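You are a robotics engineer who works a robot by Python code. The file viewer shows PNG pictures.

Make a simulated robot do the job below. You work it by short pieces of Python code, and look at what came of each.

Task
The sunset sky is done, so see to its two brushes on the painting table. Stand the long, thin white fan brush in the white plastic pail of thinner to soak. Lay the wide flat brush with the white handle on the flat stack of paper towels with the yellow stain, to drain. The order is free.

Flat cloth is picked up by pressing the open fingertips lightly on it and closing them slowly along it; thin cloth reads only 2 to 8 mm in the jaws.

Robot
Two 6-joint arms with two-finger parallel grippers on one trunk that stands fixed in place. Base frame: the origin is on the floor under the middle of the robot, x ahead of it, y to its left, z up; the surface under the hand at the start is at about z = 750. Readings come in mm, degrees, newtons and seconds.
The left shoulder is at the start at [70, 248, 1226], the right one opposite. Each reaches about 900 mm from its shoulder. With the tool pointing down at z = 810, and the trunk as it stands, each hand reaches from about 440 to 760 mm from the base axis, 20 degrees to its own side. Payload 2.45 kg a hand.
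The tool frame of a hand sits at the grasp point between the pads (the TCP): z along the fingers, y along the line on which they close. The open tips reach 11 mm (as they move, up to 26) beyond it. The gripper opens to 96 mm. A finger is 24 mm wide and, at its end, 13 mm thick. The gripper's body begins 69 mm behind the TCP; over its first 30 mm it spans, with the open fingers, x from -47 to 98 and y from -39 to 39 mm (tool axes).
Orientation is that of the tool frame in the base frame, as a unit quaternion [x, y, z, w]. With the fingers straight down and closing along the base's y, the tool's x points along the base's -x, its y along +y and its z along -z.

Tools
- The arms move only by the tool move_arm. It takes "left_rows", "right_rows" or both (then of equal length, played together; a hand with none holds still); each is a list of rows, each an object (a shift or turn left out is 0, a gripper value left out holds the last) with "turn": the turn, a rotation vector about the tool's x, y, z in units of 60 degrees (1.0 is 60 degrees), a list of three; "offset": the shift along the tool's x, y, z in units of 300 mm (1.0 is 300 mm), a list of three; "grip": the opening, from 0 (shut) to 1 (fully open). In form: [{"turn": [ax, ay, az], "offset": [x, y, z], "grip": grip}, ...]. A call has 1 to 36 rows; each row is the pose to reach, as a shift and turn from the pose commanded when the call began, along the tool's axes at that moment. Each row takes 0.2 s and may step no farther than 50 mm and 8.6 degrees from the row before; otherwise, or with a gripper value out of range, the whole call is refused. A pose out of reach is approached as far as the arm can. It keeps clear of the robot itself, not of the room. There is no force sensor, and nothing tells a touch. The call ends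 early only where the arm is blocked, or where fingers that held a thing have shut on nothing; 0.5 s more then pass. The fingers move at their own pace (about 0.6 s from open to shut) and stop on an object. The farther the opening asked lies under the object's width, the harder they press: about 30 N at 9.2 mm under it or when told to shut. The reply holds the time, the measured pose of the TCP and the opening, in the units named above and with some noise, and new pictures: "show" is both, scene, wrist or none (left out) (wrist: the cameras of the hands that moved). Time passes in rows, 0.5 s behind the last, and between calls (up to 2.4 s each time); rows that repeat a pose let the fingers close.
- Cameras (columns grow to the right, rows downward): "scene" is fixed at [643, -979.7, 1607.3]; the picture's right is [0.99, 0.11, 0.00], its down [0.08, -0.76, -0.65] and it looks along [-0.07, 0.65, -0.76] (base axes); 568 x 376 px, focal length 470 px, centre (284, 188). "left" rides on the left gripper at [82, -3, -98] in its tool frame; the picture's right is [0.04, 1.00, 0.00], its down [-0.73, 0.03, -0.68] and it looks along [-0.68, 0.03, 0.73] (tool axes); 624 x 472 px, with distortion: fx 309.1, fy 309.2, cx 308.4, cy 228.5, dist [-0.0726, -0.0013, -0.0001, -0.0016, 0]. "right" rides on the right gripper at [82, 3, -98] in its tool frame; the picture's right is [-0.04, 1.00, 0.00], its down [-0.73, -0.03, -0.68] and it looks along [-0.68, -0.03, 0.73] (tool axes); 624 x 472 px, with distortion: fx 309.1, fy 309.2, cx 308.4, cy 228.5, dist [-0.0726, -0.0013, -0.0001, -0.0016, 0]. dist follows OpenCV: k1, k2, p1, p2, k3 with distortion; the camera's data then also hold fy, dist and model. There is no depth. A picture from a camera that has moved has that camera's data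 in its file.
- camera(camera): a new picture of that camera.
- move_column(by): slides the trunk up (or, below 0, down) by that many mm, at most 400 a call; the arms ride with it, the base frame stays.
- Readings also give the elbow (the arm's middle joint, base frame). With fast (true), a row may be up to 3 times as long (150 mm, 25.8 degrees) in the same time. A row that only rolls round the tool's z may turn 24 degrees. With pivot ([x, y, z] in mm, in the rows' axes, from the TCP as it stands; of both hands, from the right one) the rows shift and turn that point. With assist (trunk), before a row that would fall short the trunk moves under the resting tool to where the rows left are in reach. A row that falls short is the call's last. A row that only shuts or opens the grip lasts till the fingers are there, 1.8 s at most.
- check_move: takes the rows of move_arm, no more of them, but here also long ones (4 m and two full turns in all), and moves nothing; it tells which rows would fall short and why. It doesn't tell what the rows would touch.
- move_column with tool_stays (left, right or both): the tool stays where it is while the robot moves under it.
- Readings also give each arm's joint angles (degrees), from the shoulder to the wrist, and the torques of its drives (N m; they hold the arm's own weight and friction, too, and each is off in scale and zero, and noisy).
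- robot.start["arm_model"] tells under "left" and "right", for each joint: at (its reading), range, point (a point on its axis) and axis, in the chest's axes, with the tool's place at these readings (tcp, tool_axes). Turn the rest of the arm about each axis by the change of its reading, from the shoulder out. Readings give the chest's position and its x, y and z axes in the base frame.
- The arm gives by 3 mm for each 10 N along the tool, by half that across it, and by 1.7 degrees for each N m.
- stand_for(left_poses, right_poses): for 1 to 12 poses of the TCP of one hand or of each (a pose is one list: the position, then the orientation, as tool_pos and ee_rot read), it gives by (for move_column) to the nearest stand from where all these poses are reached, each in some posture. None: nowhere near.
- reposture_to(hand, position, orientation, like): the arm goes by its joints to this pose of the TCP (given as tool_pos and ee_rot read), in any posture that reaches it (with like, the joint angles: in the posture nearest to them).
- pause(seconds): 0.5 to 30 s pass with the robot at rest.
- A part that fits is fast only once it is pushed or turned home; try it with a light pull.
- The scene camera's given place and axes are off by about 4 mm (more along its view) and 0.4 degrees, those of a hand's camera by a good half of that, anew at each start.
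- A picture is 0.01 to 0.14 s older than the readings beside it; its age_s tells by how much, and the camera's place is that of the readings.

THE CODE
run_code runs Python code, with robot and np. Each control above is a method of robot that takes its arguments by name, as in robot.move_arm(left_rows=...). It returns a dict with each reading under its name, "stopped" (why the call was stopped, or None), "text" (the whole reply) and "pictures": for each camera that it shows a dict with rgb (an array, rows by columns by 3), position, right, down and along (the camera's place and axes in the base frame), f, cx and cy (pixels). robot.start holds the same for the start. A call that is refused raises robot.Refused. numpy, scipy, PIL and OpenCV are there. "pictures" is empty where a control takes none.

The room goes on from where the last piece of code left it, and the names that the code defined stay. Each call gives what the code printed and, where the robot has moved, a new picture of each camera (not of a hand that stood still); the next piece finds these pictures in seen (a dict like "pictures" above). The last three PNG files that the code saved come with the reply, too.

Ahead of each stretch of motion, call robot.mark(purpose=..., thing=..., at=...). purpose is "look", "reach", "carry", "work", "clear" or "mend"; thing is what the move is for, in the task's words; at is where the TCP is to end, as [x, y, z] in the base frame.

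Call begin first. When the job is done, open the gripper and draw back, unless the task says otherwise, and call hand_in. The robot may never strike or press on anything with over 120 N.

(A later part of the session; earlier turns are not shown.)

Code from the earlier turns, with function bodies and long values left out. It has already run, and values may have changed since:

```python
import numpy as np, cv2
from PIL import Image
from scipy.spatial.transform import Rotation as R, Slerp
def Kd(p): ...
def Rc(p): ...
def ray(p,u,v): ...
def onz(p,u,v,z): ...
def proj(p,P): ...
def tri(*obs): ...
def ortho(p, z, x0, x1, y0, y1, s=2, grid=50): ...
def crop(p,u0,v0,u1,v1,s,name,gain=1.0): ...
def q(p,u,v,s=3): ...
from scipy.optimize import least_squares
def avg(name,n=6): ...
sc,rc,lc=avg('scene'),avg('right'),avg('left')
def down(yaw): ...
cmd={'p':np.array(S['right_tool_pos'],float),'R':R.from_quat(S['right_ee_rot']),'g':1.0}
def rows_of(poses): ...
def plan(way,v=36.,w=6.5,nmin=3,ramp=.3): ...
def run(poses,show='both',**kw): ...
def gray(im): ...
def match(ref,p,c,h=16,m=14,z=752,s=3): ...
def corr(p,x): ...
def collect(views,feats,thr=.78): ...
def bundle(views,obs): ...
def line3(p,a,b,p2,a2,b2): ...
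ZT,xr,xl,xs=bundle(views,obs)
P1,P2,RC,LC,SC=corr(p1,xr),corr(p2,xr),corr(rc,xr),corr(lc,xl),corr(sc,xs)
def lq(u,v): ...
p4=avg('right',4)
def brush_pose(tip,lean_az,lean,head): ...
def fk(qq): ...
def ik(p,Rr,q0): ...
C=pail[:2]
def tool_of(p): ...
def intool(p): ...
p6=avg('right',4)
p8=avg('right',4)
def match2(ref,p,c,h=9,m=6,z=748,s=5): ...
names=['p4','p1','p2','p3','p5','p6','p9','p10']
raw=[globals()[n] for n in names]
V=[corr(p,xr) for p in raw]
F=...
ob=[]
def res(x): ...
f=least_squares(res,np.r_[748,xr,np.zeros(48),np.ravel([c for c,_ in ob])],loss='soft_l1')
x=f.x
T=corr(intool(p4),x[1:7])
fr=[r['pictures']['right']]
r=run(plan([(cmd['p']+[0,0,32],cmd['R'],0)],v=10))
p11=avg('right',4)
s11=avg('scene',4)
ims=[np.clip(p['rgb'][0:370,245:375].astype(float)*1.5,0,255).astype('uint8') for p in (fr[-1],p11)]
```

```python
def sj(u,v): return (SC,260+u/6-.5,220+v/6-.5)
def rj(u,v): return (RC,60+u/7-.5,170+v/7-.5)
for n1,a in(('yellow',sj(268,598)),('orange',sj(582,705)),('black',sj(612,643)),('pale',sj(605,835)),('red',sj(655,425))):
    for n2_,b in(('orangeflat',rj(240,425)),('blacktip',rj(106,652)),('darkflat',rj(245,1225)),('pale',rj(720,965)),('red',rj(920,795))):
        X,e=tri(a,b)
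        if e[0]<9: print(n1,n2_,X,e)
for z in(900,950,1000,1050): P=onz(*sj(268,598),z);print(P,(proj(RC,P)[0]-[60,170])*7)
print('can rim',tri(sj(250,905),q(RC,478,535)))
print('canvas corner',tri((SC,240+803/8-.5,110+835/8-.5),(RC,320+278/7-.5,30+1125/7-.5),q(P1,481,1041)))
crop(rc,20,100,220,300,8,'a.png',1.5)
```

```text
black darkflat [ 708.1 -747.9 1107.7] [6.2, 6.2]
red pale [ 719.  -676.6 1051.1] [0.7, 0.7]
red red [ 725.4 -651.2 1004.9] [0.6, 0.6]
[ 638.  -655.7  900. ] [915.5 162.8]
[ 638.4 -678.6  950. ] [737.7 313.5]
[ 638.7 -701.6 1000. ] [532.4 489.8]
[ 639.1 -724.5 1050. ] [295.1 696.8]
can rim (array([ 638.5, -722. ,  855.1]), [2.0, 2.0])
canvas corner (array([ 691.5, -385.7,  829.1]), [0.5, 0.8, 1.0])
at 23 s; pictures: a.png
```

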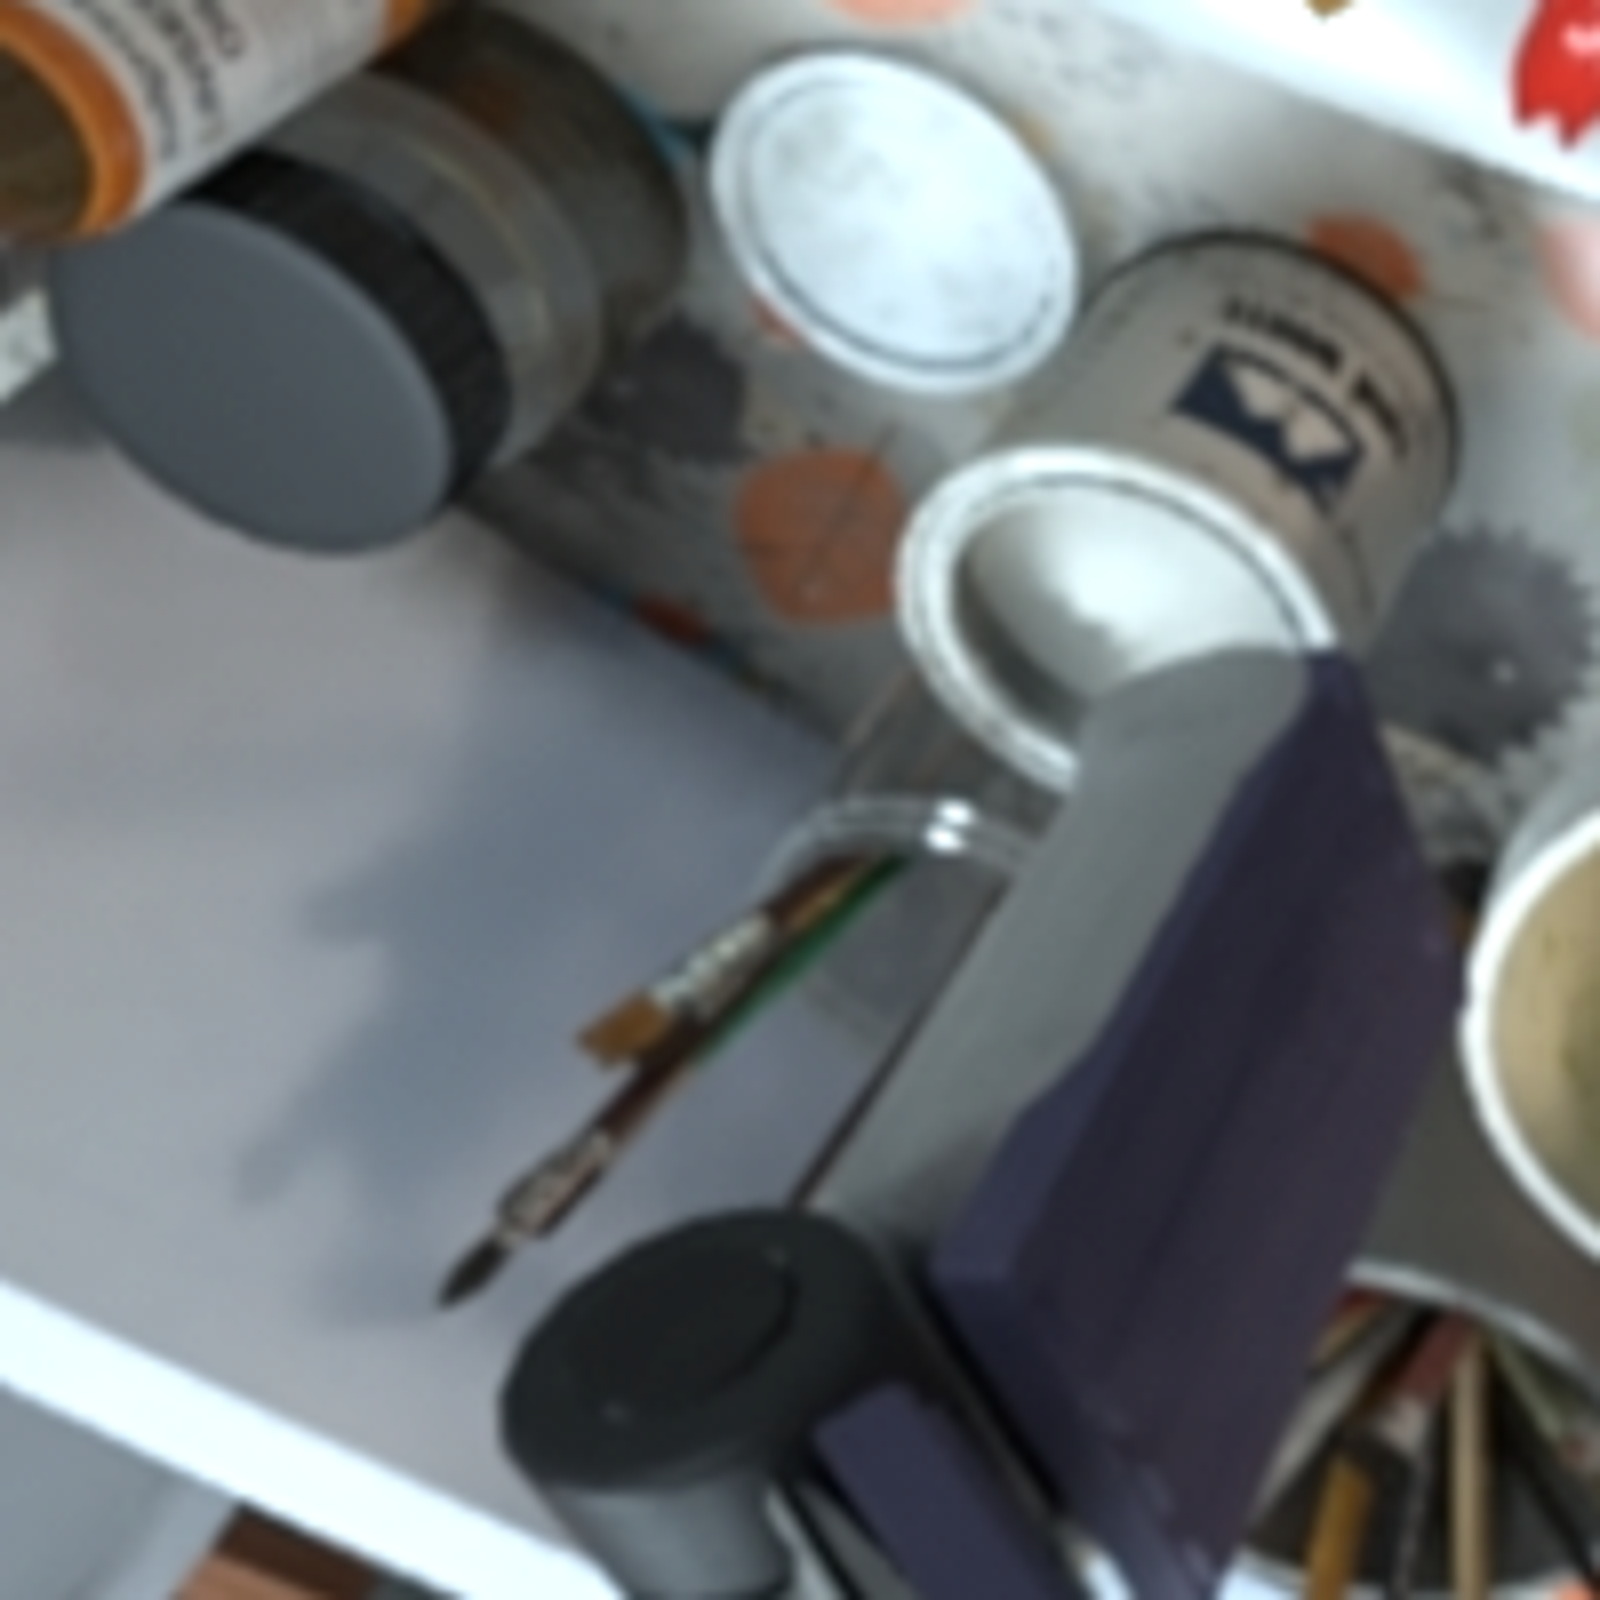

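```python
tipT=np.array([-231.,0,21.5]);AZ,HD=-153,-61
def tp(tip,yaw_,pitch):
    Rr=down(yaw_)*R.from_euler('y',-pitch,degrees=True)
    return np.array(tip,float)-Rr.apply(tipT),Rr,0
print(tp([0,0,0],0,30)[1].apply([[-1,0,0],[0,0,1]]))
way=[tp([650,-425,797],-52,8),tp([590,-470,855],-57,32),tp([610,-515,945],-60,62),(*brush_pose([*C,950],AZ,13,HD),0)]
ps=plan(way,v=30,w=5.5)
c0,c1=np.array([691.5,-385.7,829]),np.array([745,-443,1314]);cd=np.array([.70,.714,0])
canvas=np.array([c0+(c1-c0)*a+cd*b for a in np.linspace(0,1,50) for b in np.linspace(0,600,60)])
pl=np.array([[C[0]+(67+17*h)*np.cos(a),C[1]+(67+17*h)*np.sin(a),750+172*h] for h in np.linspace(0,1,20) for a in np.linspace(0,6.28,60)])
from scipy.spatial import cKDTree
kc,kp=cKDTree(canvas),cKDTree(pl)
hand=np.array([[x,y,z] for x in(-65,0,100) for y in(-45,0,45) for z in(-69,-110,-150)])
def report(ps,qq):
    for p,Rr,g in ps:
        qq,e=ik(p,Rr,np.array(qq,float));pts=fk(qq)[2]
        br=p+Rr.apply(np.c_[np.linspace(-231,98,60),np.zeros(60),np.full(60,21.5)]);hb=p+Rr.apply(hand)
        arm=np.r_[np.linspace(pts[3],pts[5],10),np.linspace(pts[5],p,10)]
        print('tip',br[0],'brush-canvas %.0f -pail %.0f | hand-canvas %.0f -pail %.0f | arm axis-canvas %.0f'%(kc.query(br)[0].min(),kp.query(br)[0].min(),kc.query(hb)[0].min(),kp.query(hb)[0].min(),kc.query(arm)[0].min()),qq)
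report(ps,r['right_joint angles'])
print(robot.check_move(right_rows=rows_of(ps+[(*brush_pose([*C,755],AZ,23,HD),0)]))['text'])
```

```text
[[ 0.9  0.   0.5]
 [ 0.5  0.  -0.9]]
tip [ 695.6 -405.6  787.3] brush-canvas 43 -pail 88 | hand-canvas 153 -pail 216 | arm axis-canvas 215 [107.2  -2.2  -0.   94.8  -1.2 -11.7  51. ]
tip [ 670.2 -415.2  791.5] brush-canvas 52 -pail 82 | hand-canvas 167 -pail 232 | arm axis-canvas 228 [106.8  -3.3  -0.   99.5 -31.   -5.3  83.9]
tip [ 646.2 -427.2  799.8] brush-canvas 68 -pail 79 | hand-canvas 177 -pail 247 | arm axis-canvas 239 [ 105.6   -4.8   -0.   103.4 -113.5   -7.1  170.4]
tip [ 631.2 -436.7  810.5] brush-canvas 81 -pail 76 | hand-canvas 184 -pail 254 | arm axis-canvas 244 [ 103.8   -6.2   -0.   105.5 -128.9  -14.4  188.5]
tip [ 616.8 -447.   821.3] brush-canvas 97 -pail 75 | hand-canvas 189 -pail 258 | arm axis-canvas 247 [ 101.5   -7.1   -0.   106.8 -131.8  -21.8  194. ]
tip [ 603.8 -457.4  833.8] brush-canvas 113 -pail 75 | hand-canvas 192 -pail 259 | arm axis-canvas 249 [  99.1   -7.5   -0.   107.4 -131.6  -28.8  196.3]
tip [ 592.9 -467.2  849.3] brush-canvas 127 -pail 75 | hand-canvas 194 -pail 257 | arm axis-canvas 247 [  97.    -7.6   -0.   107.5 -130.2  -35.4  197.1]
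tip [ 587.6 -476.1  868.1] brush-canvas 137 -pail 72 | hand-canvas 191 -pail 250 | arm axis-canvas 239 [  95.3   -7.2   -0.   106.8 -128.3  -41.3  196.2]
tip [ 590.4 -487.7  886.3] brush-canvas 141 -pail 61 | hand-canvas 180 -pail 236 | arm axis-canvas 224 [  93.5   -5.7   -0.   104.5 -126.3  -46.5  193.7]
tip [ 597.4 -500.   903.4] brush-canvas 141 -pail 48 | hand-canvas 163 -pail 217 | arm axis-canvas 205 [  91.6   -3.7   -0.   101.  -124.8  -51.2  190.5]
tip [ 605.3 -510.4  919.1] brush-canvas 139 -pail 34 | hand-canvas 146 -pail 197 | arm axis-canvas 187 [  89.4   -1.8   -0.    96.6 -123.6  -55.5  187.4]
tip [ 610.5 -516.1  933.3] brush-canvas 136 -pail 29 | hand-canvas 132 -pail 181 | arm axis-canvas 173 [  87.1   -0.4   -0.    92.  -122.6  -59.7  184.9]
tip [ 612.  -514.9  945. ] brush-canvas 135 -pail 33 | hand-canvas 125 -pail 173 | arm axis-canvas 165 [  84.7    0.2   -0.    88.1 -121.6  -63.7  182.8]
tip [ 635.6 -513.6  944.8] brush-canvas 127 -pail 16 | hand-canvas 112 -pail 163 | arm axis-canvas 161 [  84.6    1.1   -0.    86.1 -120.2  -62.8  175.1]
tip [ 658.6 -511.7  943.8] brush-canvas 119 -pail 4 | hand-canvas 100 -pail 154 | arm axis-canvas 157 [  84.6    1.9    0.    84.2 -118.7  -62.2  167.4]
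tip [ 681.  -509.4  941.9] brush-canvas 110 -pail 1 | hand-canvas 88 -pail 144 | arm axis-canvas 152 [  84.6    2.7   -0.    82.4 -117.3  -61.7  159.8]
tip [ 702.5 -506.7  939.1] brush-canvas 105 -pail 3 | hand-canvas 78 -pail 133 | arm axis-canvas 147 [  84.6    3.4   -0.    80.7 -115.8  -61.5  152.2]
tip [ 723.1 -503.9  935.6] brush-canvas 102 -pail 2 | hand-canvas 69 -pail 123 | arm axis-canvas 141 [  84.7    4.1   -0.    79.  -114.4  -61.4  144.7]
tip [ 742.5 -500.9  931.3] brush-canvas 101 -pail 3 | hand-canvas 60 -pail 113 | arm axis-canvas 136 [  84.8    4.7   -0.    77.6 -113.1  -61.6  137.3]
tip [ 760.8 -497.8  926.3] brush-canvas 102 -pail 3 | hand-canvas 53 -pail 101 | arm axis-canvas 131 [  85.1    5.3   -0.    76.2 -112.   -61.9  130.1]
tip [ 777.7 -494.8  920.8] brush-canvas 104 -pail 2 | hand-canvas 47 -pail 90 | arm axis-canvas 126 [  85.4    5.9   -0.    75.  -111.1  -62.4  123. ]
tip [ 793.1 -491.9  914.9] brush-canvas 107 -pail 2 | hand-canvas 43 -pail 80 | arm axis-canvas 121 [  85.7    6.4   -0.    74.  -110.3  -63.   116.1]
tip [ 806.9 -489.2  908.5] brush-canvas 110 -pail 2 | hand-canvas 40 -pail 70 | arm axis-canvas 118 [  86.2    6.9   -0.    73.2 -109.8  -63.8  109.4]
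tip [ 819.2 -486.8  901.9] brush-canvas 114 -pail 2 | hand-canvas 38 -pail 62 | arm axis-canvas 116 [  86.8    7.5   -0.    72.6 -109.5  -64.6  102.8]
tip [ 829.7 -484.8  895.3] brush-canvas 117 -pail 3 | hand-canvas 39 -pail 54 | arm axis-canvas 113 [  87.5    8.    -0.    72.2 -109.4  -65.5   96.5]
tip [ 838.4 -483.2  888.6] brush-canvas 121 -pail 4 | hand-canvas 39 -pail 47 | arm axis-canvas 111 [  88.3    8.5   -0.    72.1 -109.6  -66.4   90.3]
tip [ 845.4 -482.1  882.2] brush-canvas 124 -pail 3 | hand-canvas 38 -pail 41 | arm axis-canvas 110 [  89.3    9.1   -0.    72.2 -110.   -67.4   84.3]
tip [ 850.4 -481.6  876.1] brush-canvas 127 -pail 2 | hand-canvas 38 -pail 37 | arm axis-canvas 109 [  90.4    9.6   -0.    72.5 -110.6  -68.5   78.4]
tip [ 853.7 -481.7  870.5] brush-canvas 131 -pail 3 | hand-canvas 39 -pail 34 | arm axis-canvas 108 [  91.6   10.2   -0.    73.  -111.4  -69.5   72.7]
tip [ 855.  -482.5  865.5] brush-canvas 133 -pail 3 | hand-canvas 42 -pail 35 | arm axis-canvas 107 [  93.    10.8   -0.    73.8 -112.5  -70.6   67. ]
tip [ 854.5 -483.9  861.4] brush-canvas 136 -pail 3 | hand-canvas 38 -pail 36 | arm axis-canvas 107 [  94.5   11.4   -0.    74.8 -113.7  -71.6   61.5]
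tip [ 852.2 -486.1  858.3] brush-canvas 138 -pail 3 | hand-canvas 36 -pail 31 | arm axis-canvas 107 [  96.2   12.1   -0.    76.  -115.1  -72.7   56. ]
tip [ 848.1 -489.   856.3] brush-canvas 140 -pail 2 | hand-canvas 34 -pail 27 | arm axis-canvas 108 [  98.1   12.8   -0.    77.3 -116.6  -73.7   50.5]
tip [ 842.3 -492.6  855.6] brush-canvas 142 -pail 4 | hand-canvas 33 -pail 28 | arm axis-canvas 109 [ 100.1   13.5   -0.    78.8 -118.3  -74.6   45. ]
tip [ 834.9 -496.9  856.4] brush-canvas 144 -pail 4 | hand-canvas 33 -pail 28 | arm axis-canvas 110 [ 102.3   14.3   -0.    80.5 -120.   -75.6   39.5]
tip [ 825.9 -502.   858.8] brush-canvas 145 -pail 1 | hand-canvas 35 -pail 25 | arm axis-canvas 112 [ 104.6   15.1   -0.    82.3 -121.9  -76.4   33.9]
tip [ 815.4 -507.7  862.9] brush-canvas 146 -pail 1 | hand-canvas 37 -pail 31 | arm axis-canvas 114 [ 107.1   15.9   -0.    84.1 -123.9  -77.2   28.2]
tip [ 803.5 -514.1  868.9] brush-canvas 147 -pail 3 | hand-canvas 39 -pail 45 | arm axis-canvas 117 [ 109.7   16.8   -0.    86.  -125.9  -77.8   22.3]
tip [ 790.4 -521.2  876.9] brush-canvas 148 -pail 4 | hand-canvas 43 -pail 63 | arm axis-canvas 120 [ 112.6   17.7   -0.    88.  -128.   -78.3   16.3]
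tip [ 776.1 -528.8  887. ] brush-canvas 149 -pail 7 | hand-canvas 48 -pail 84 | arm axis-canvas 123 [ 115.5   18.7   -0.    89.9 -130.   -78.7   10.1]
tip [ 760.8 -536.9  899.3] brush-canvas 151 -pail 25 | hand-canvas 53 -pail 106 | arm axis-canvas 126 [ 118.6   19.7   -0.    91.8 -132.1  -78.8    3.6]
tip [ 744.7 -545.4  913.8] brush-canvas 153 -pail 44 | hand-canvas 60 -pail 130 | arm axis-canvas 129 [ 121.9   20.7   -0.    93.6 -134.   -78.7   -3.1]
tip [ 727.8 -554.4  930.7] brush-canvas 157 -pail 65 | hand-canvas 67 -pail 156 | arm axis-canvas 132 [ 125.3   21.6   -0.    95.3 -135.8  -78.3  -10.1]
tip [ 714.8 -561.3  945. ] brush-canvas 161 -pail 82 | hand-canvas 74 -pail 176 | arm axis-canvas 134 [ 128.    22.3   -0.    96.4 -137.   -77.8  -15.5]
tip [ 710.4 -563.6  950. ] brush-canvas 162 -pail 89 | hand-canvas 76 -pail 183 | arm axis-canvas 135 [ 128.9   22.6   -0.    96.8 -137.4  -77.6  -17.3]
Traceback (most recent call last):
  File "code24", line 22, in <module>
    print(robot.check_move(right_rows=rows_of(ps+[(*brush_pose([*C,755],AZ,23,HD),0)]))['text'])
          ~~~~~~~~~~~~~~~~^^^^^^^^^^^^^^^^^^^^^^^^^^^^^^^^^^^^^^^^^^^^^^^^^^^^^^^^^^^^^
Refused: the rows must be a list of 1 to 36 entries
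at 23 s; pictures: none, as the robot has not moved
```

```python
ph,Rh=brush_pose([*C,950],AZ,13,HD);Ra=down(-60)
sl=Slerp([0,1],R.concatenate([Ra,Rh]));print(ph,np.degrees((Ra.inv()*Rh).magnitude()))
way=[([538,-243,845],Ra,0),([545,-300,1010],sl(.3),0),([585,-425,1150],sl(.65),0),(ph,Rh,0)]
ps=plan(way,v=32,w=6.3)
report(ps,r['right_joint angles'])
print(len(ps),robot.check_move(right_rows=rows_of(ps+[(*brush_pose([*C,755],AZ,23,HD),0)]))['text'])
```

```text
[ 653.7 -568.4 1174.9] 170.15851342601948
tip [ 698.3 -407.6  790.4] brush-canvas 40 -pail 85 | hand-canvas 149 -pail 211 | arm axis-canvas 210 [107.9  -1.7  -0.   93.7   2.1 -14.2  48.1]
tip [ 680.  -422.4  803.4] brush-canvas 40 -pail 72 | hand-canvas 148 -pail 214 | arm axis-canvas 211 [110.   -1.2  -0.   96.    1.7 -14.1  52.6]
tip [ 656.3 -440.8  821.2] brush-canvas 59 -pail 60 | hand-canvas 147 -pail 216 | arm axis-canvas 210 [112.7  -0.5  -0.   98.3   0.8 -14.4  58.9]
tip [ 665.3 -440.6  841.2] brush-canvas 53 -pail 55 | hand-canvas 147 -pail 210 | arm axis-canvas 209 [114.7  -1.   -0.   97.3  -5.3 -20.5  62.2]
tip [ 678.5 -437.1  861.3] brush-canvas 42 -pail 52 | hand-canvas 147 -pail 205 | arm axis-canvas 208 [116.5  -1.7  -0.   95.8  -9.4 -27.3  62.1]
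tip [ 691.2 -433.1  880.8] brush-canvas 32 -pail 52 | hand-canvas 148 -pail 204 | arm axis-canvas 207 [118.1  -2.5  -0.   94.2 -12.3 -34.   60.5]
tip [ 703.2 -428.7  899.5] brush-canvas 23 -pail 53 | hand-canvas 150 -pail 205 | arm axis-canvas 206 [119.5  -3.2  -0.   92.6 -14.8 -40.5  58.3]
tip [ 714.4 -424.   916.9] brush-canvas 13 -pail 56 | hand-canvas 149 -pail 210 | arm axis-canvas 204 [120.7  -3.9  -0.   90.9 -17.1 -46.6  55.6]
tip [ 724.6 -419.2  932.8] brush-canvas 6 -pail 62 | hand-canvas 146 -pail 216 | arm axis-canvas 202 [121.7  -4.5  -0.   89.2 -19.5 -52.3  52.6]
tip [ 733.7 -414.5  946.7] brush-canvas 3 -pail 71 | hand-canvas 141 -pail 223 | arm axis-canvas 200 [122.5  -5.1  -0.   87.7 -22.1 -57.6  49.4]
tip [ 741.5 -410.1  958.4] brush-canvas 5 -pail 81 | hand-canvas 137 -pail 231 | arm axis-canvas 197 [123.1  -5.7  -0.   86.4 -24.8 -62.2  46.1]
tip [ 748.2 -406.1  968. ] brush-canvas 6 -pail 91 | hand-canvas 133 -pail 238 | arm axis-canvas 194 [123.6  -6.1  -0.   85.3 -27.8 -66.3  42.7]
tip [ 754.2 -403.5  977.2] brush-canvas 5 -pail 99 | hand-canvas 128 -pail 245 | arm axis-canvas 189 [124.1  -6.3  -0.   84.4 -31.1 -70.   39.1]
tip [ 759.4 -402.2  986. ] brush-canvas 3 -pail 106 | hand-canvas 123 -pail 251 | arm axis-canvas 184 [124.6  -6.4  -0.   83.7 -34.8 -73.3  35.3]
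tip [ 763.7 -402.1  994.1] brush-canvas 3 -pail 112 | hand-canvas 117 -pail 255 | arm axis-canvas 178 [125.2  -6.2  -0.   83.3 -38.7 -76.   31.3]
tip [ 767.1 -403.3 1001. ] brush-canvas 3 -pail 117 | hand-canvas 111 -pail 258 | arm axis-canvas 172 [125.7  -5.9  -0.   83.1 -43.  -78.2  27.4]
tip [ 769.3 -405.6 1006.4] brush-canvas 3 -pail 120 | hand-canvas 105 -pail 257 | arm axis-canvas 166 [126.3  -5.5  -0.   83.2 -47.5 -79.9  23.5]
tip [ 770.4 -409.  1009.9] brush-canvas 5 -pail 120 | hand-canvas 99 -pail 255 | arm axis-canvas 159 [126.8  -4.9  -0.   83.6 -52.3 -81.1  19.8]
tip [ 770.3 -413.4 1011.2] brush-canvas 5 -pail 118 | hand-canvas 92 -pail 251 | arm axis-canvas 153 [127.2  -4.2  -0.   84.3 -57.4 -81.7  16.3]
tip [ 768.9 -418.7 1009.9] brush-canvas 10 -pail 114 | hand-canvas 86 -pail 246 | arm axis-canvas 147 [127.5  -3.3  -0.   85.4 -62.7 -81.9  13.3]
tip [ 766.2 -424.9 1005.6] brush-canvas 19 -pail 106 | hand-canvas 79 -pail 239 | arm axis-canvas 141 [127.6  -2.3  -0.   86.6 -68.2 -81.8  10.7]
tip [ 762.4 -432.   999.1] brush-canvas 28 -pail 96 | hand-canvas 73 -pail 231 | arm axis-canvas 136 [127.6  -1.1  -0.   88.1 -74.  -81.5   8.4]
tip [ 757.9 -440.5  992.5] brush-canvas 38 -pail 85 | hand-canvas 66 -pail 223 | arm axis-canvas 132 [127.6   0.4  -0.   89.7 -80.1 -81.3   6.3]
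tip [ 752.8 -450.5  986. ] brush-canvas 49 -pail 74 | hand-canvas 60 -pail 215 | arm axis-canvas 128 [127.6   2.1  -0.   91.2 -86.4 -81.1   4.2]
tip [ 747.2 -462.   979.8] brush-canvas 62 -pail 63 | hand-canvas 55 -pail 207 | arm axis-canvas 125 [127.7   4.1  -0.   92.7 -93.1 -80.9   2. ]
tip [ 741.2 -475.1  973.9] brush-canvas 75 -pail 53 | hand-canvas 51 -pail 200 | arm axis-canvas 123 [ 127.8    6.5   -0.    94.  -100.   -80.8   -0.3]
tip [ 735.  -489.7  968.3] brush-canvas 89 -pail 47 | hand-canvas 49 -pail 194 | arm axis-canvas 123 [ 127.9    9.1   -0.    95.2 -107.2  -80.7   -2.9]
tip [ 728.7 -505.9  963.1] brush-canvas 105 -pail 47 | hand-canvas 52 -pail 189 | arm axis-canvas 123 [ 128.1   12.1   -0.    96.1 -114.6  -80.5   -5.9]
tip [ 722.4 -523.6  958.3] brush-canvas 123 -pail 56 | hand-canvas 58 -pail 186 | arm axis-canvas 125 [ 128.3   15.4   -0.    96.8 -122.1  -80.    -9.3]
tip [ 716.3 -542.9  953.9] brush-canvas 142 -pail 70 | hand-canvas 67 -pail 184 | arm axis-canvas 130 [ 128.6   18.9   -0.    97.  -129.8  -79.1  -13.1]
tip [ 711.9 -558.3  950.9] brush-canvas 157 -pail 84 | hand-canvas 73 -pail 183 | arm axis-canvas 134 [ 128.8   21.6   -0.    96.9 -135.5  -78.1  -16.2]
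tip [ 710.4 -563.6  950. ] brush-canvas 162 -pail 89 | hand-canvas 76 -pail 183 | arm axis-canvas 135 [ 128.9   22.6   -0.    96.8 -137.4  -77.6  -17.3]
32 every row is in reach
at 23 s; pictures: scene
```

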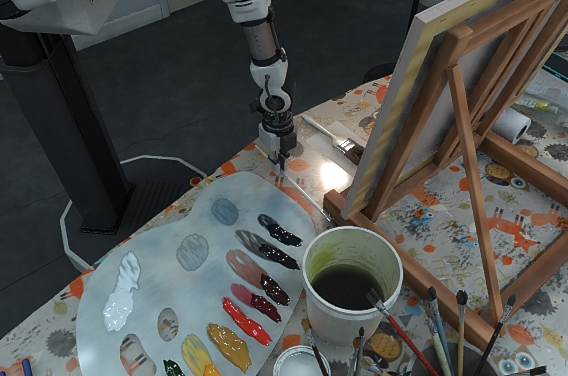

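```python
from scipy.interpolate import CubicSpline
AZ,HD=-153,-56
ph,Rh=brush_pose([*C,955],AZ,14,HD)
sl=Slerp([0,1],R.concatenate([cmd['R'],Rh]));print(ph,np.degrees((cmd['R'].inv()*Rh).magnitude()))
t0=cmd['p']+cmd['R'].apply(tipT)
ft=CubicSpline([0,.14,.36,.68,1],[t0,[650,-432,822],[612,-480,905],[642,-532,968],[*C,955]],bc_type='natural')
n=32;k=np.arange(n)+.5;sp=np.minimum(1,np.minimum(k/4.,(n-k)/3.));ss=np.clip(np.cumsum(sp)/sp.sum(),0,1)
ps=[(ft(s)-sl(s).apply(tipT),sl(s),0) for s in ss]
report(ps,r['right_joint angles'])
print(np.array([p for p,_,_ in ps])[::3],np.linalg.norm(np.diff([p for p,_,_ in ps],axis=0),axis=1))
print(len(ps),robot.check_move(right_rows=rows_of(ps+[(*brush_pose([*C,755],AZ,23,HD),0)]))['text'])
```

```text
[ 648.6 -571.2 1178.5] 164.12183844167646
tip [ 702.4 -403.4  787.1] brush-canvas 42 -pail 89 | hand-canvas 150 -pail 210 | arm axis-canvas 211 [107.5  -1.7  -0.   93.5   0.6 -14.3  47.6]
tip [ 696.8 -406.1  790.1] brush-canvas 40 -pail 87 | hand-canvas 154 -pail 210 | arm axis-canvas 213 [108.1  -1.4  -0.   95.1  -4.2 -14.6  50.4]
tip [ 687.7 -410.7  795.1] brush-canvas 40 -pail 83 | hand-canvas 159 -pail 209 | arm axis-canvas 218 [109.2  -0.8   0.   97.6 -12.2 -15.2  55.2]
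tip [ 675.3 -417.1  802.5] brush-canvas 44 -pail 78 | hand-canvas 167 -pail 209 | arm axis-canvas 226 [110.8   0.1   0.  101.  -23.1 -16.4  61.6]
tip [ 661.9 -424.5  811.7] brush-canvas 52 -pail 74 | hand-canvas 175 -pail 207 | arm axis-canvas 237 [112.5   1.3   0.  104.7 -34.5 -18.5  67.7]
tip [ 649.9 -432.1  822.1] brush-canvas 63 -pail 70 | hand-canvas 185 -pail 206 | arm axis-canvas 249 [114.4   2.6   0.  108.1 -44.1 -21.5  72. ]
tip [ 639.6 -439.8  834. ] brush-canvas 75 -pail 67 | hand-canvas 194 -pail 206 | arm axis-canvas 262 [116.4   4.1   0.  111.2 -51.8 -25.2  74.3]
tip [ 631.  -447.6  847.1] brush-canvas 86 -pail 64 | hand-canvas 203 -pail 206 | arm axis-canvas 272 [118.6   5.9   0.  114.  -57.9 -29.5  74.9]
tip [ 624.  -455.4  860.8] brush-canvas 97 -pail 60 | hand-canvas 212 -pail 207 | arm axis-canvas 280 [120.8   7.7   0.  116.3 -62.9 -34.3  74.1]
tip [ 618.7 -463.2  874.8] brush-canvas 106 -pail 57 | hand-canvas 220 -pail 209 | arm axis-canvas 286 [123.1   9.7  -0.  118.3 -67.  -39.5  72.3]
tip [ 614.8 -470.8  888.6] brush-canvas 114 -pail 52 | hand-canvas 224 -pail 212 | arm axis-canvas 290 [125.5  11.7  -0.  119.8 -70.7 -44.9  69.8]
tip [ 612.4 -478.1  901.8] brush-canvas 121 -pail 48 | hand-canvas 224 -pail 215 | arm axis-canvas 292 [127.7  13.7  -0.  121.  -74.  -50.4  66.7]
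tip [ 611.4 -485.2  913.8] brush-canvas 127 -pail 43 | hand-canvas 223 -pail 219 | arm axis-canvas 293 [129.7  15.7  -0.  121.7 -77.2 -55.8  63.1]
tip [ 611.6 -491.9  924.6] brush-canvas 131 -pail 38 | hand-canvas 221 -pail 222 | arm axis-canvas 293 [131.5  17.5  -0.  122.1 -80.3 -61.   59.2]
tip [ 613.  -498.3  934.1] brush-canvas 135 -pail 35 | hand-canvas 217 -pail 223 | arm axis-canvas 291 [133.1  19.1  -0.  122.1 -83.5 -65.9  55. ]
tip [ 615.4 -504.4  942.5] brush-canvas 138 -pail 35 | hand-canvas 213 -pail 223 | arm axis-canvas 288 [134.5  20.6  -0.  121.9 -86.9 -70.4  50.6]
tip [ 618.8 -510.2  949.7] brush-canvas 140 -pail 36 | hand-canvas 207 -pail 224 | arm axis-canvas 284 [135.6  22.   -0.  121.3 -90.4 -74.5  45.9]
tip [ 623.  -515.7  955.8] brush-canvas 141 -pail 37 | hand-canvas 201 -pail 223 | arm axis-canvas 280 [136.4  23.1  -0.  120.6 -94.  -78.1  41.1]
tip [ 628.  -520.9  960.7] brush-canvas 143 -pail 40 | hand-canvas 195 -pail 223 | arm axis-canvas 273 [137.   24.1  -0.  119.6 -97.9 -81.   36.2]
tip [ 633.5 -525.7  964.5] brush-canvas 144 -pail 43 | hand-canvas 188 -pail 220 | arm axis-canvas 266 [ 137.4   24.8   -0.   118.5 -101.9  -83.5   31.1]
tip [ 639.6 -530.3  967.2] brush-canvas 145 -pail 46 | hand-canvas 180 -pail 217 | arm axis-canvas 259 [ 137.5   25.5   -0.   117.3 -106.   -85.3   26.1]
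tip [ 646.  -534.6  968.9] brush-canvas 145 -pail 49 | hand-canvas 172 -pail 214 | arm axis-canvas 250 [ 137.4   25.9   -0.   115.9 -110.3  -86.6   21.1]
tip [ 652.8 -538.7  969.6] brush-canvas 146 -pail 52 | hand-canvas 162 -pail 210 | arm axis-canvas 241 [ 137.1   26.3   -0.   114.4 -114.6  -87.3   16.2]
tip [ 659.9 -542.5  969.4] brush-canvas 147 -pail 56 | hand-canvas 153 -pail 206 | arm axis-canvas 230 [ 136.6   26.5   -0.   112.8 -118.9  -87.5   11.5]
tip [ 667.3 -546.1  968.5] brush-canvas 149 -pail 60 | hand-canvas 143 -pail 203 | arm axis-canvas 219 [ 136.    26.6   -0.   111.1 -123.2  -87.3    6.8]
tip [ 674.8 -549.5  966.9] brush-canvas 150 -pail 64 | hand-canvas 133 -pail 199 | arm axis-canvas 207 [ 135.3   26.7   -0.   109.4 -127.5  -86.5    2.4]
tip [ 682.6 -552.8  964.8] brush-canvas 152 -pail 69 | hand-canvas 123 -pail 195 | arm axis-canvas 195 [ 134.4   26.7   -0.   107.6 -131.8  -85.4   -1.9]
tip [ 690.4 -555.9  962.3] brush-canvas 154 -pail 74 | hand-canvas 114 -pail 192 | arm axis-canvas 182 [ 133.5   26.6    0.   105.6 -135.9  -83.9   -5.9]
tip [ 698.4 -559.   959.5] brush-canvas 157 -pail 80 | hand-canvas 104 -pail 189 | arm axis-canvas 169 [ 132.5   26.4    0.   103.7 -140.   -82.    -9.8]
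tip [ 705.1 -561.6  957. ] brush-canvas 160 -pail 86 | hand-canvas 95 -pail 187 | arm axis-canvas 157 [ 131.6   26.3    0.   102.  -143.4  -80.2  -12.8]
tip [ 709.1 -563.1  955.5] brush-canvas 161 -pail 89 | hand-canvas 90 -pail 186 | arm axis-canvas 150 [ 131.    26.2    0.   100.9 -145.3  -79.1  -14.5]
tip [ 710.4 -563.6  955. ] brush-canvas 162 -pail 90 | hand-canvas 89 -pail 185 | arm axis-canvas 148 [ 130.8   26.2    0.   100.6 -146.   -78.6  -15.1]
[[ 543.6 -235.6  808.5]
 [ 498.  -269.1  824.6]
 [ 439.1 -327.2  864.9]
 [ 404.6 -387.8  923. ]
 [ 394.6 -445.4  986.2]
 [ 407.  -495.5 1044. ]
 [ 438.2 -535.3 1093.3]
 [ 483.6 -562.7 1132.1]
 [ 538.3 -576.9 1158.8]
 [ 598.1 -578.5 1173.9]
 [ 645.3 -571.9 1178.4]] [11.8 19.7 27.4 31.  30.7 30.6 30.5 30.4 30.1 29.6 28.9 27.9 26.8 25.9
 25.  24.3 23.6 23.  22.5 22.  21.5 21.1 20.9 20.7 20.6 20.6 20.6 20.6
 17.1 10.2  3.4]
32 every row is in reach
at 23 s; pictures: scene
```

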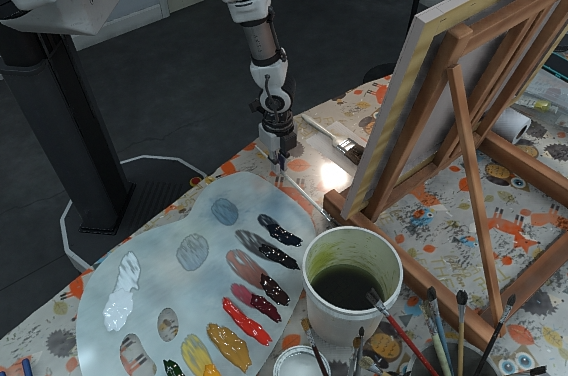

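```python
robot.mark(purpose='carry',thing='long, thin white fan brush',at=[float(a) for a in brush_pose([*C,755],AZ,23,HD)[0]])
r=run(ps)
p12=avg('right',4);s12=avg('scene',4);S12=corr(s12,xs)
Tp,TR=np.array(r['right_tool_pos']),R.from_quat(r['right_ee_rot'])
im=cv2.resize(s12['rgb'],None,fx=3,fy=3,interpolation=cv2.INTER_CUBIC)
for uv in proj(S12,Tp+TR.apply([tipT,[98,0,22],[0,0,22]])): cv2.circle(im,tuple(int(round(a*3+1)) for a in uv),7,(0,255,0),1)
Image.fromarray(im).save('a.png');crop(p12,0,0,624,472,2,'b.png',1.2)
```

```text
32 rows; pos [645.9, -569.0, 1180.2] err [-2.7  2.2  1.7] rot err [ 0.2 -0.2 -0.1] grip 8.1
q [131.9, 25.9, 0.0, 102.1, -145.6, -79.5, -14.7] tau [18.8, -7.07, 1.05, -5.45, -0.56, -1.13, 0.07] chest [5.5, -0.7, 1226.6] elbow [341.1, -410.2, 1433.9]
at 31 s; pictures: scene, right, a.png, b.png
```

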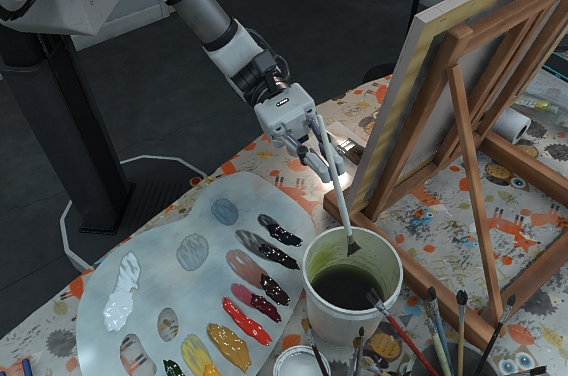

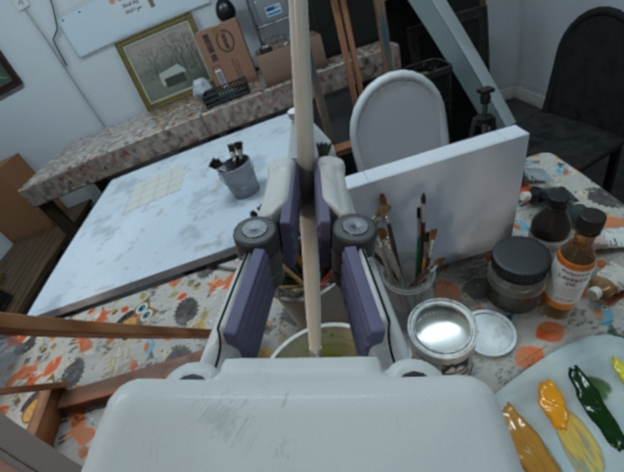

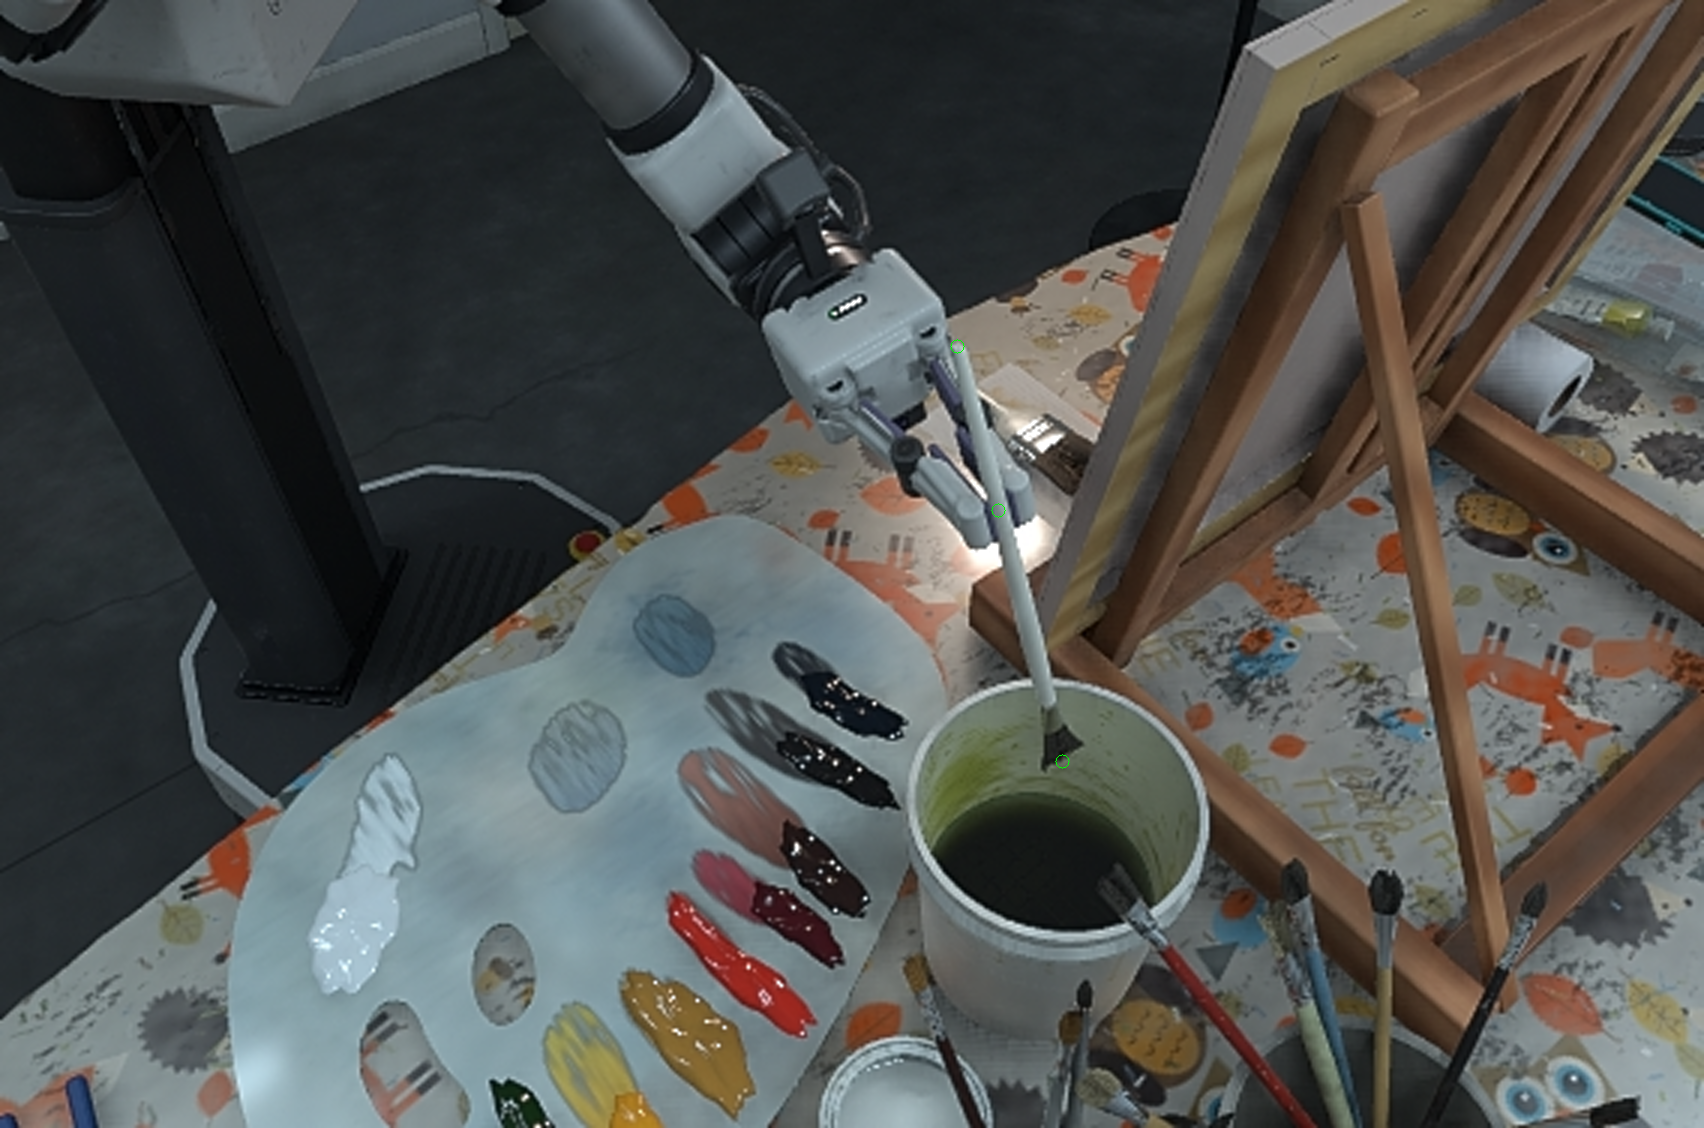

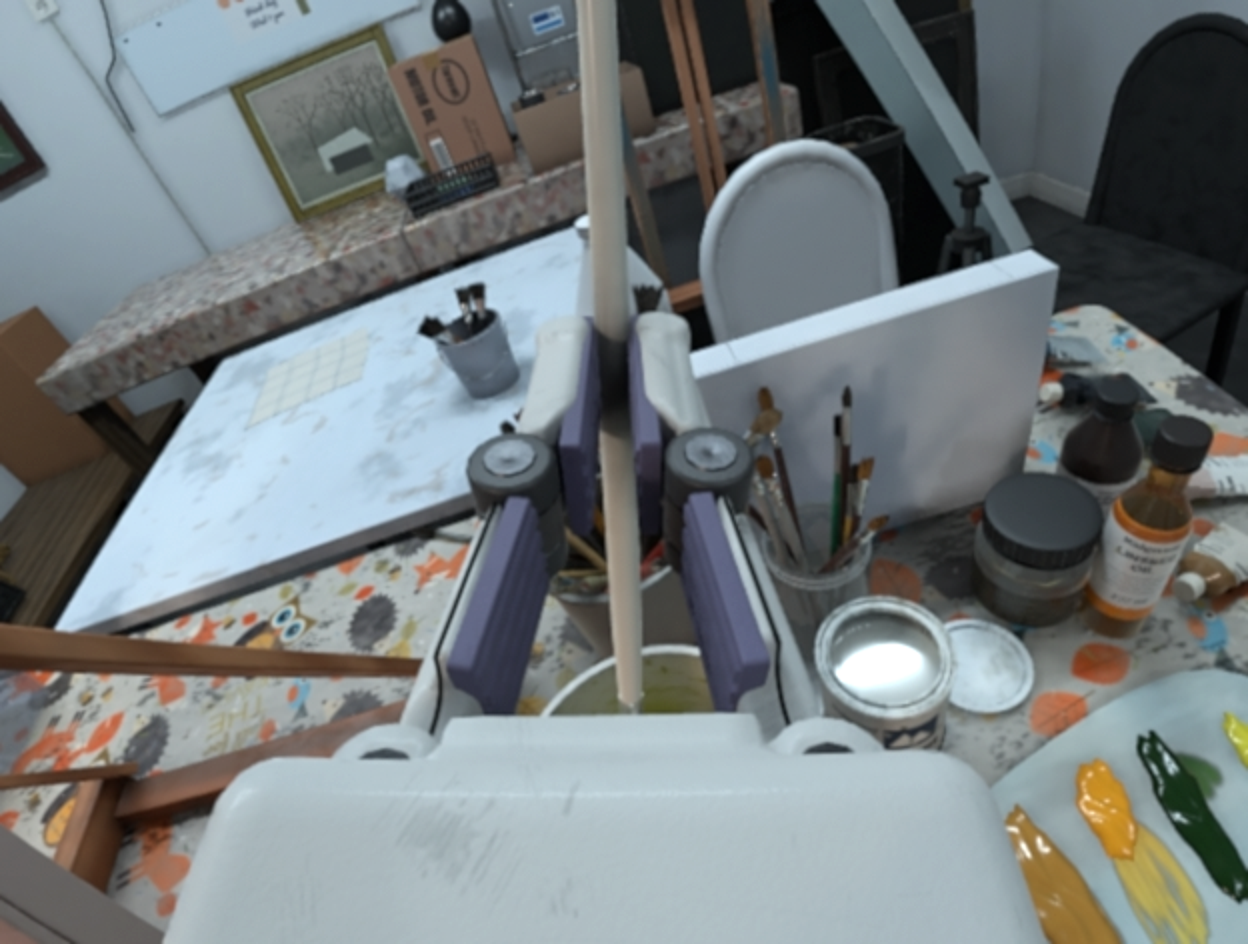

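```python
u=np.array([np.cos(np.radians(AZ)),np.sin(np.radians(AZ))]);off=np.array([1.5,-1.3,-1])
pm,Rm=brush_pose([*C,830],AZ,21,HD);pf,Rf=brush_pose([*(C-3*u),762],AZ,24,HD)
ps=plan([(pm+off,Rm,0),(pf+off,Rf,0)],v=20)
report(ps[-5:],r['right_joint angles'])
assert min(kp.query(p+Rr.apply(hand))[0].min() for p,Rr,_ in ps)>8
r=run(ps)
p13=avg('right',4);s13=avg('scene',4)
crop(s13,200,140,440,376,6,'a.png',1.2);crop(p13,0,0,624,472,2,'b.png',1.2)
```

```text
tip [ 712.3 -564.8  814.3] brush-canvas 181 -pail 39 | hand-canvas 106 -pail 51 | arm axis-canvas 173 [ 109.7   26.3   -0.    94.9 -149.8  -86.     7.5]
tip [ 712.8 -564.5  796.6] brush-canvas 183 -pail 31 | hand-canvas 107 -pail 38 | arm axis-canvas 174 [ 106.7   25.8   -0.    93.1 -149.5  -86.2    9.9]
tip [ 713.6 -564.1  778.8] brush-canvas 185 -pail 23 | hand-canvas 108 -pail 27 | arm axis-canvas 176 [ 103.7   25.2   -0.    91.2 -149.1  -86.3   12.3]
tip [ 714.3 -563.7  765.4] brush-canvas 187 -pail 17 | hand-canvas 108 -pail 18 | arm axis-canvas 177 [ 101.4   24.7   -0.    89.5 -148.7  -86.3   13.9]
tip [ 714.6 -563.5  761. ] brush-canvas 188 -pail 15 | hand-canvas 109 -pail 17 | arm axis-canvas 177 [ 100.6   24.6   -0.    89.  -148.6  -86.3   14.5]
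13 rows; pos [617.3, -587.2, 973.4] err [-1.6  1.2  2.5] rot err [ 0.1 -0.  -0.1] grip 8.1
q [101.5, 24.3, 0.0, 90.7, -148.1, -87.4, 14.7] tau [19.25, -2.33, 1.06, -3.76, -0.12, -1.17, 0.04] chest [5.6, -0.7, 1226.6] elbow [410.9, -401.6, 1264.7]
at 34 s; pictures: scene, right, a.png, b.png
```

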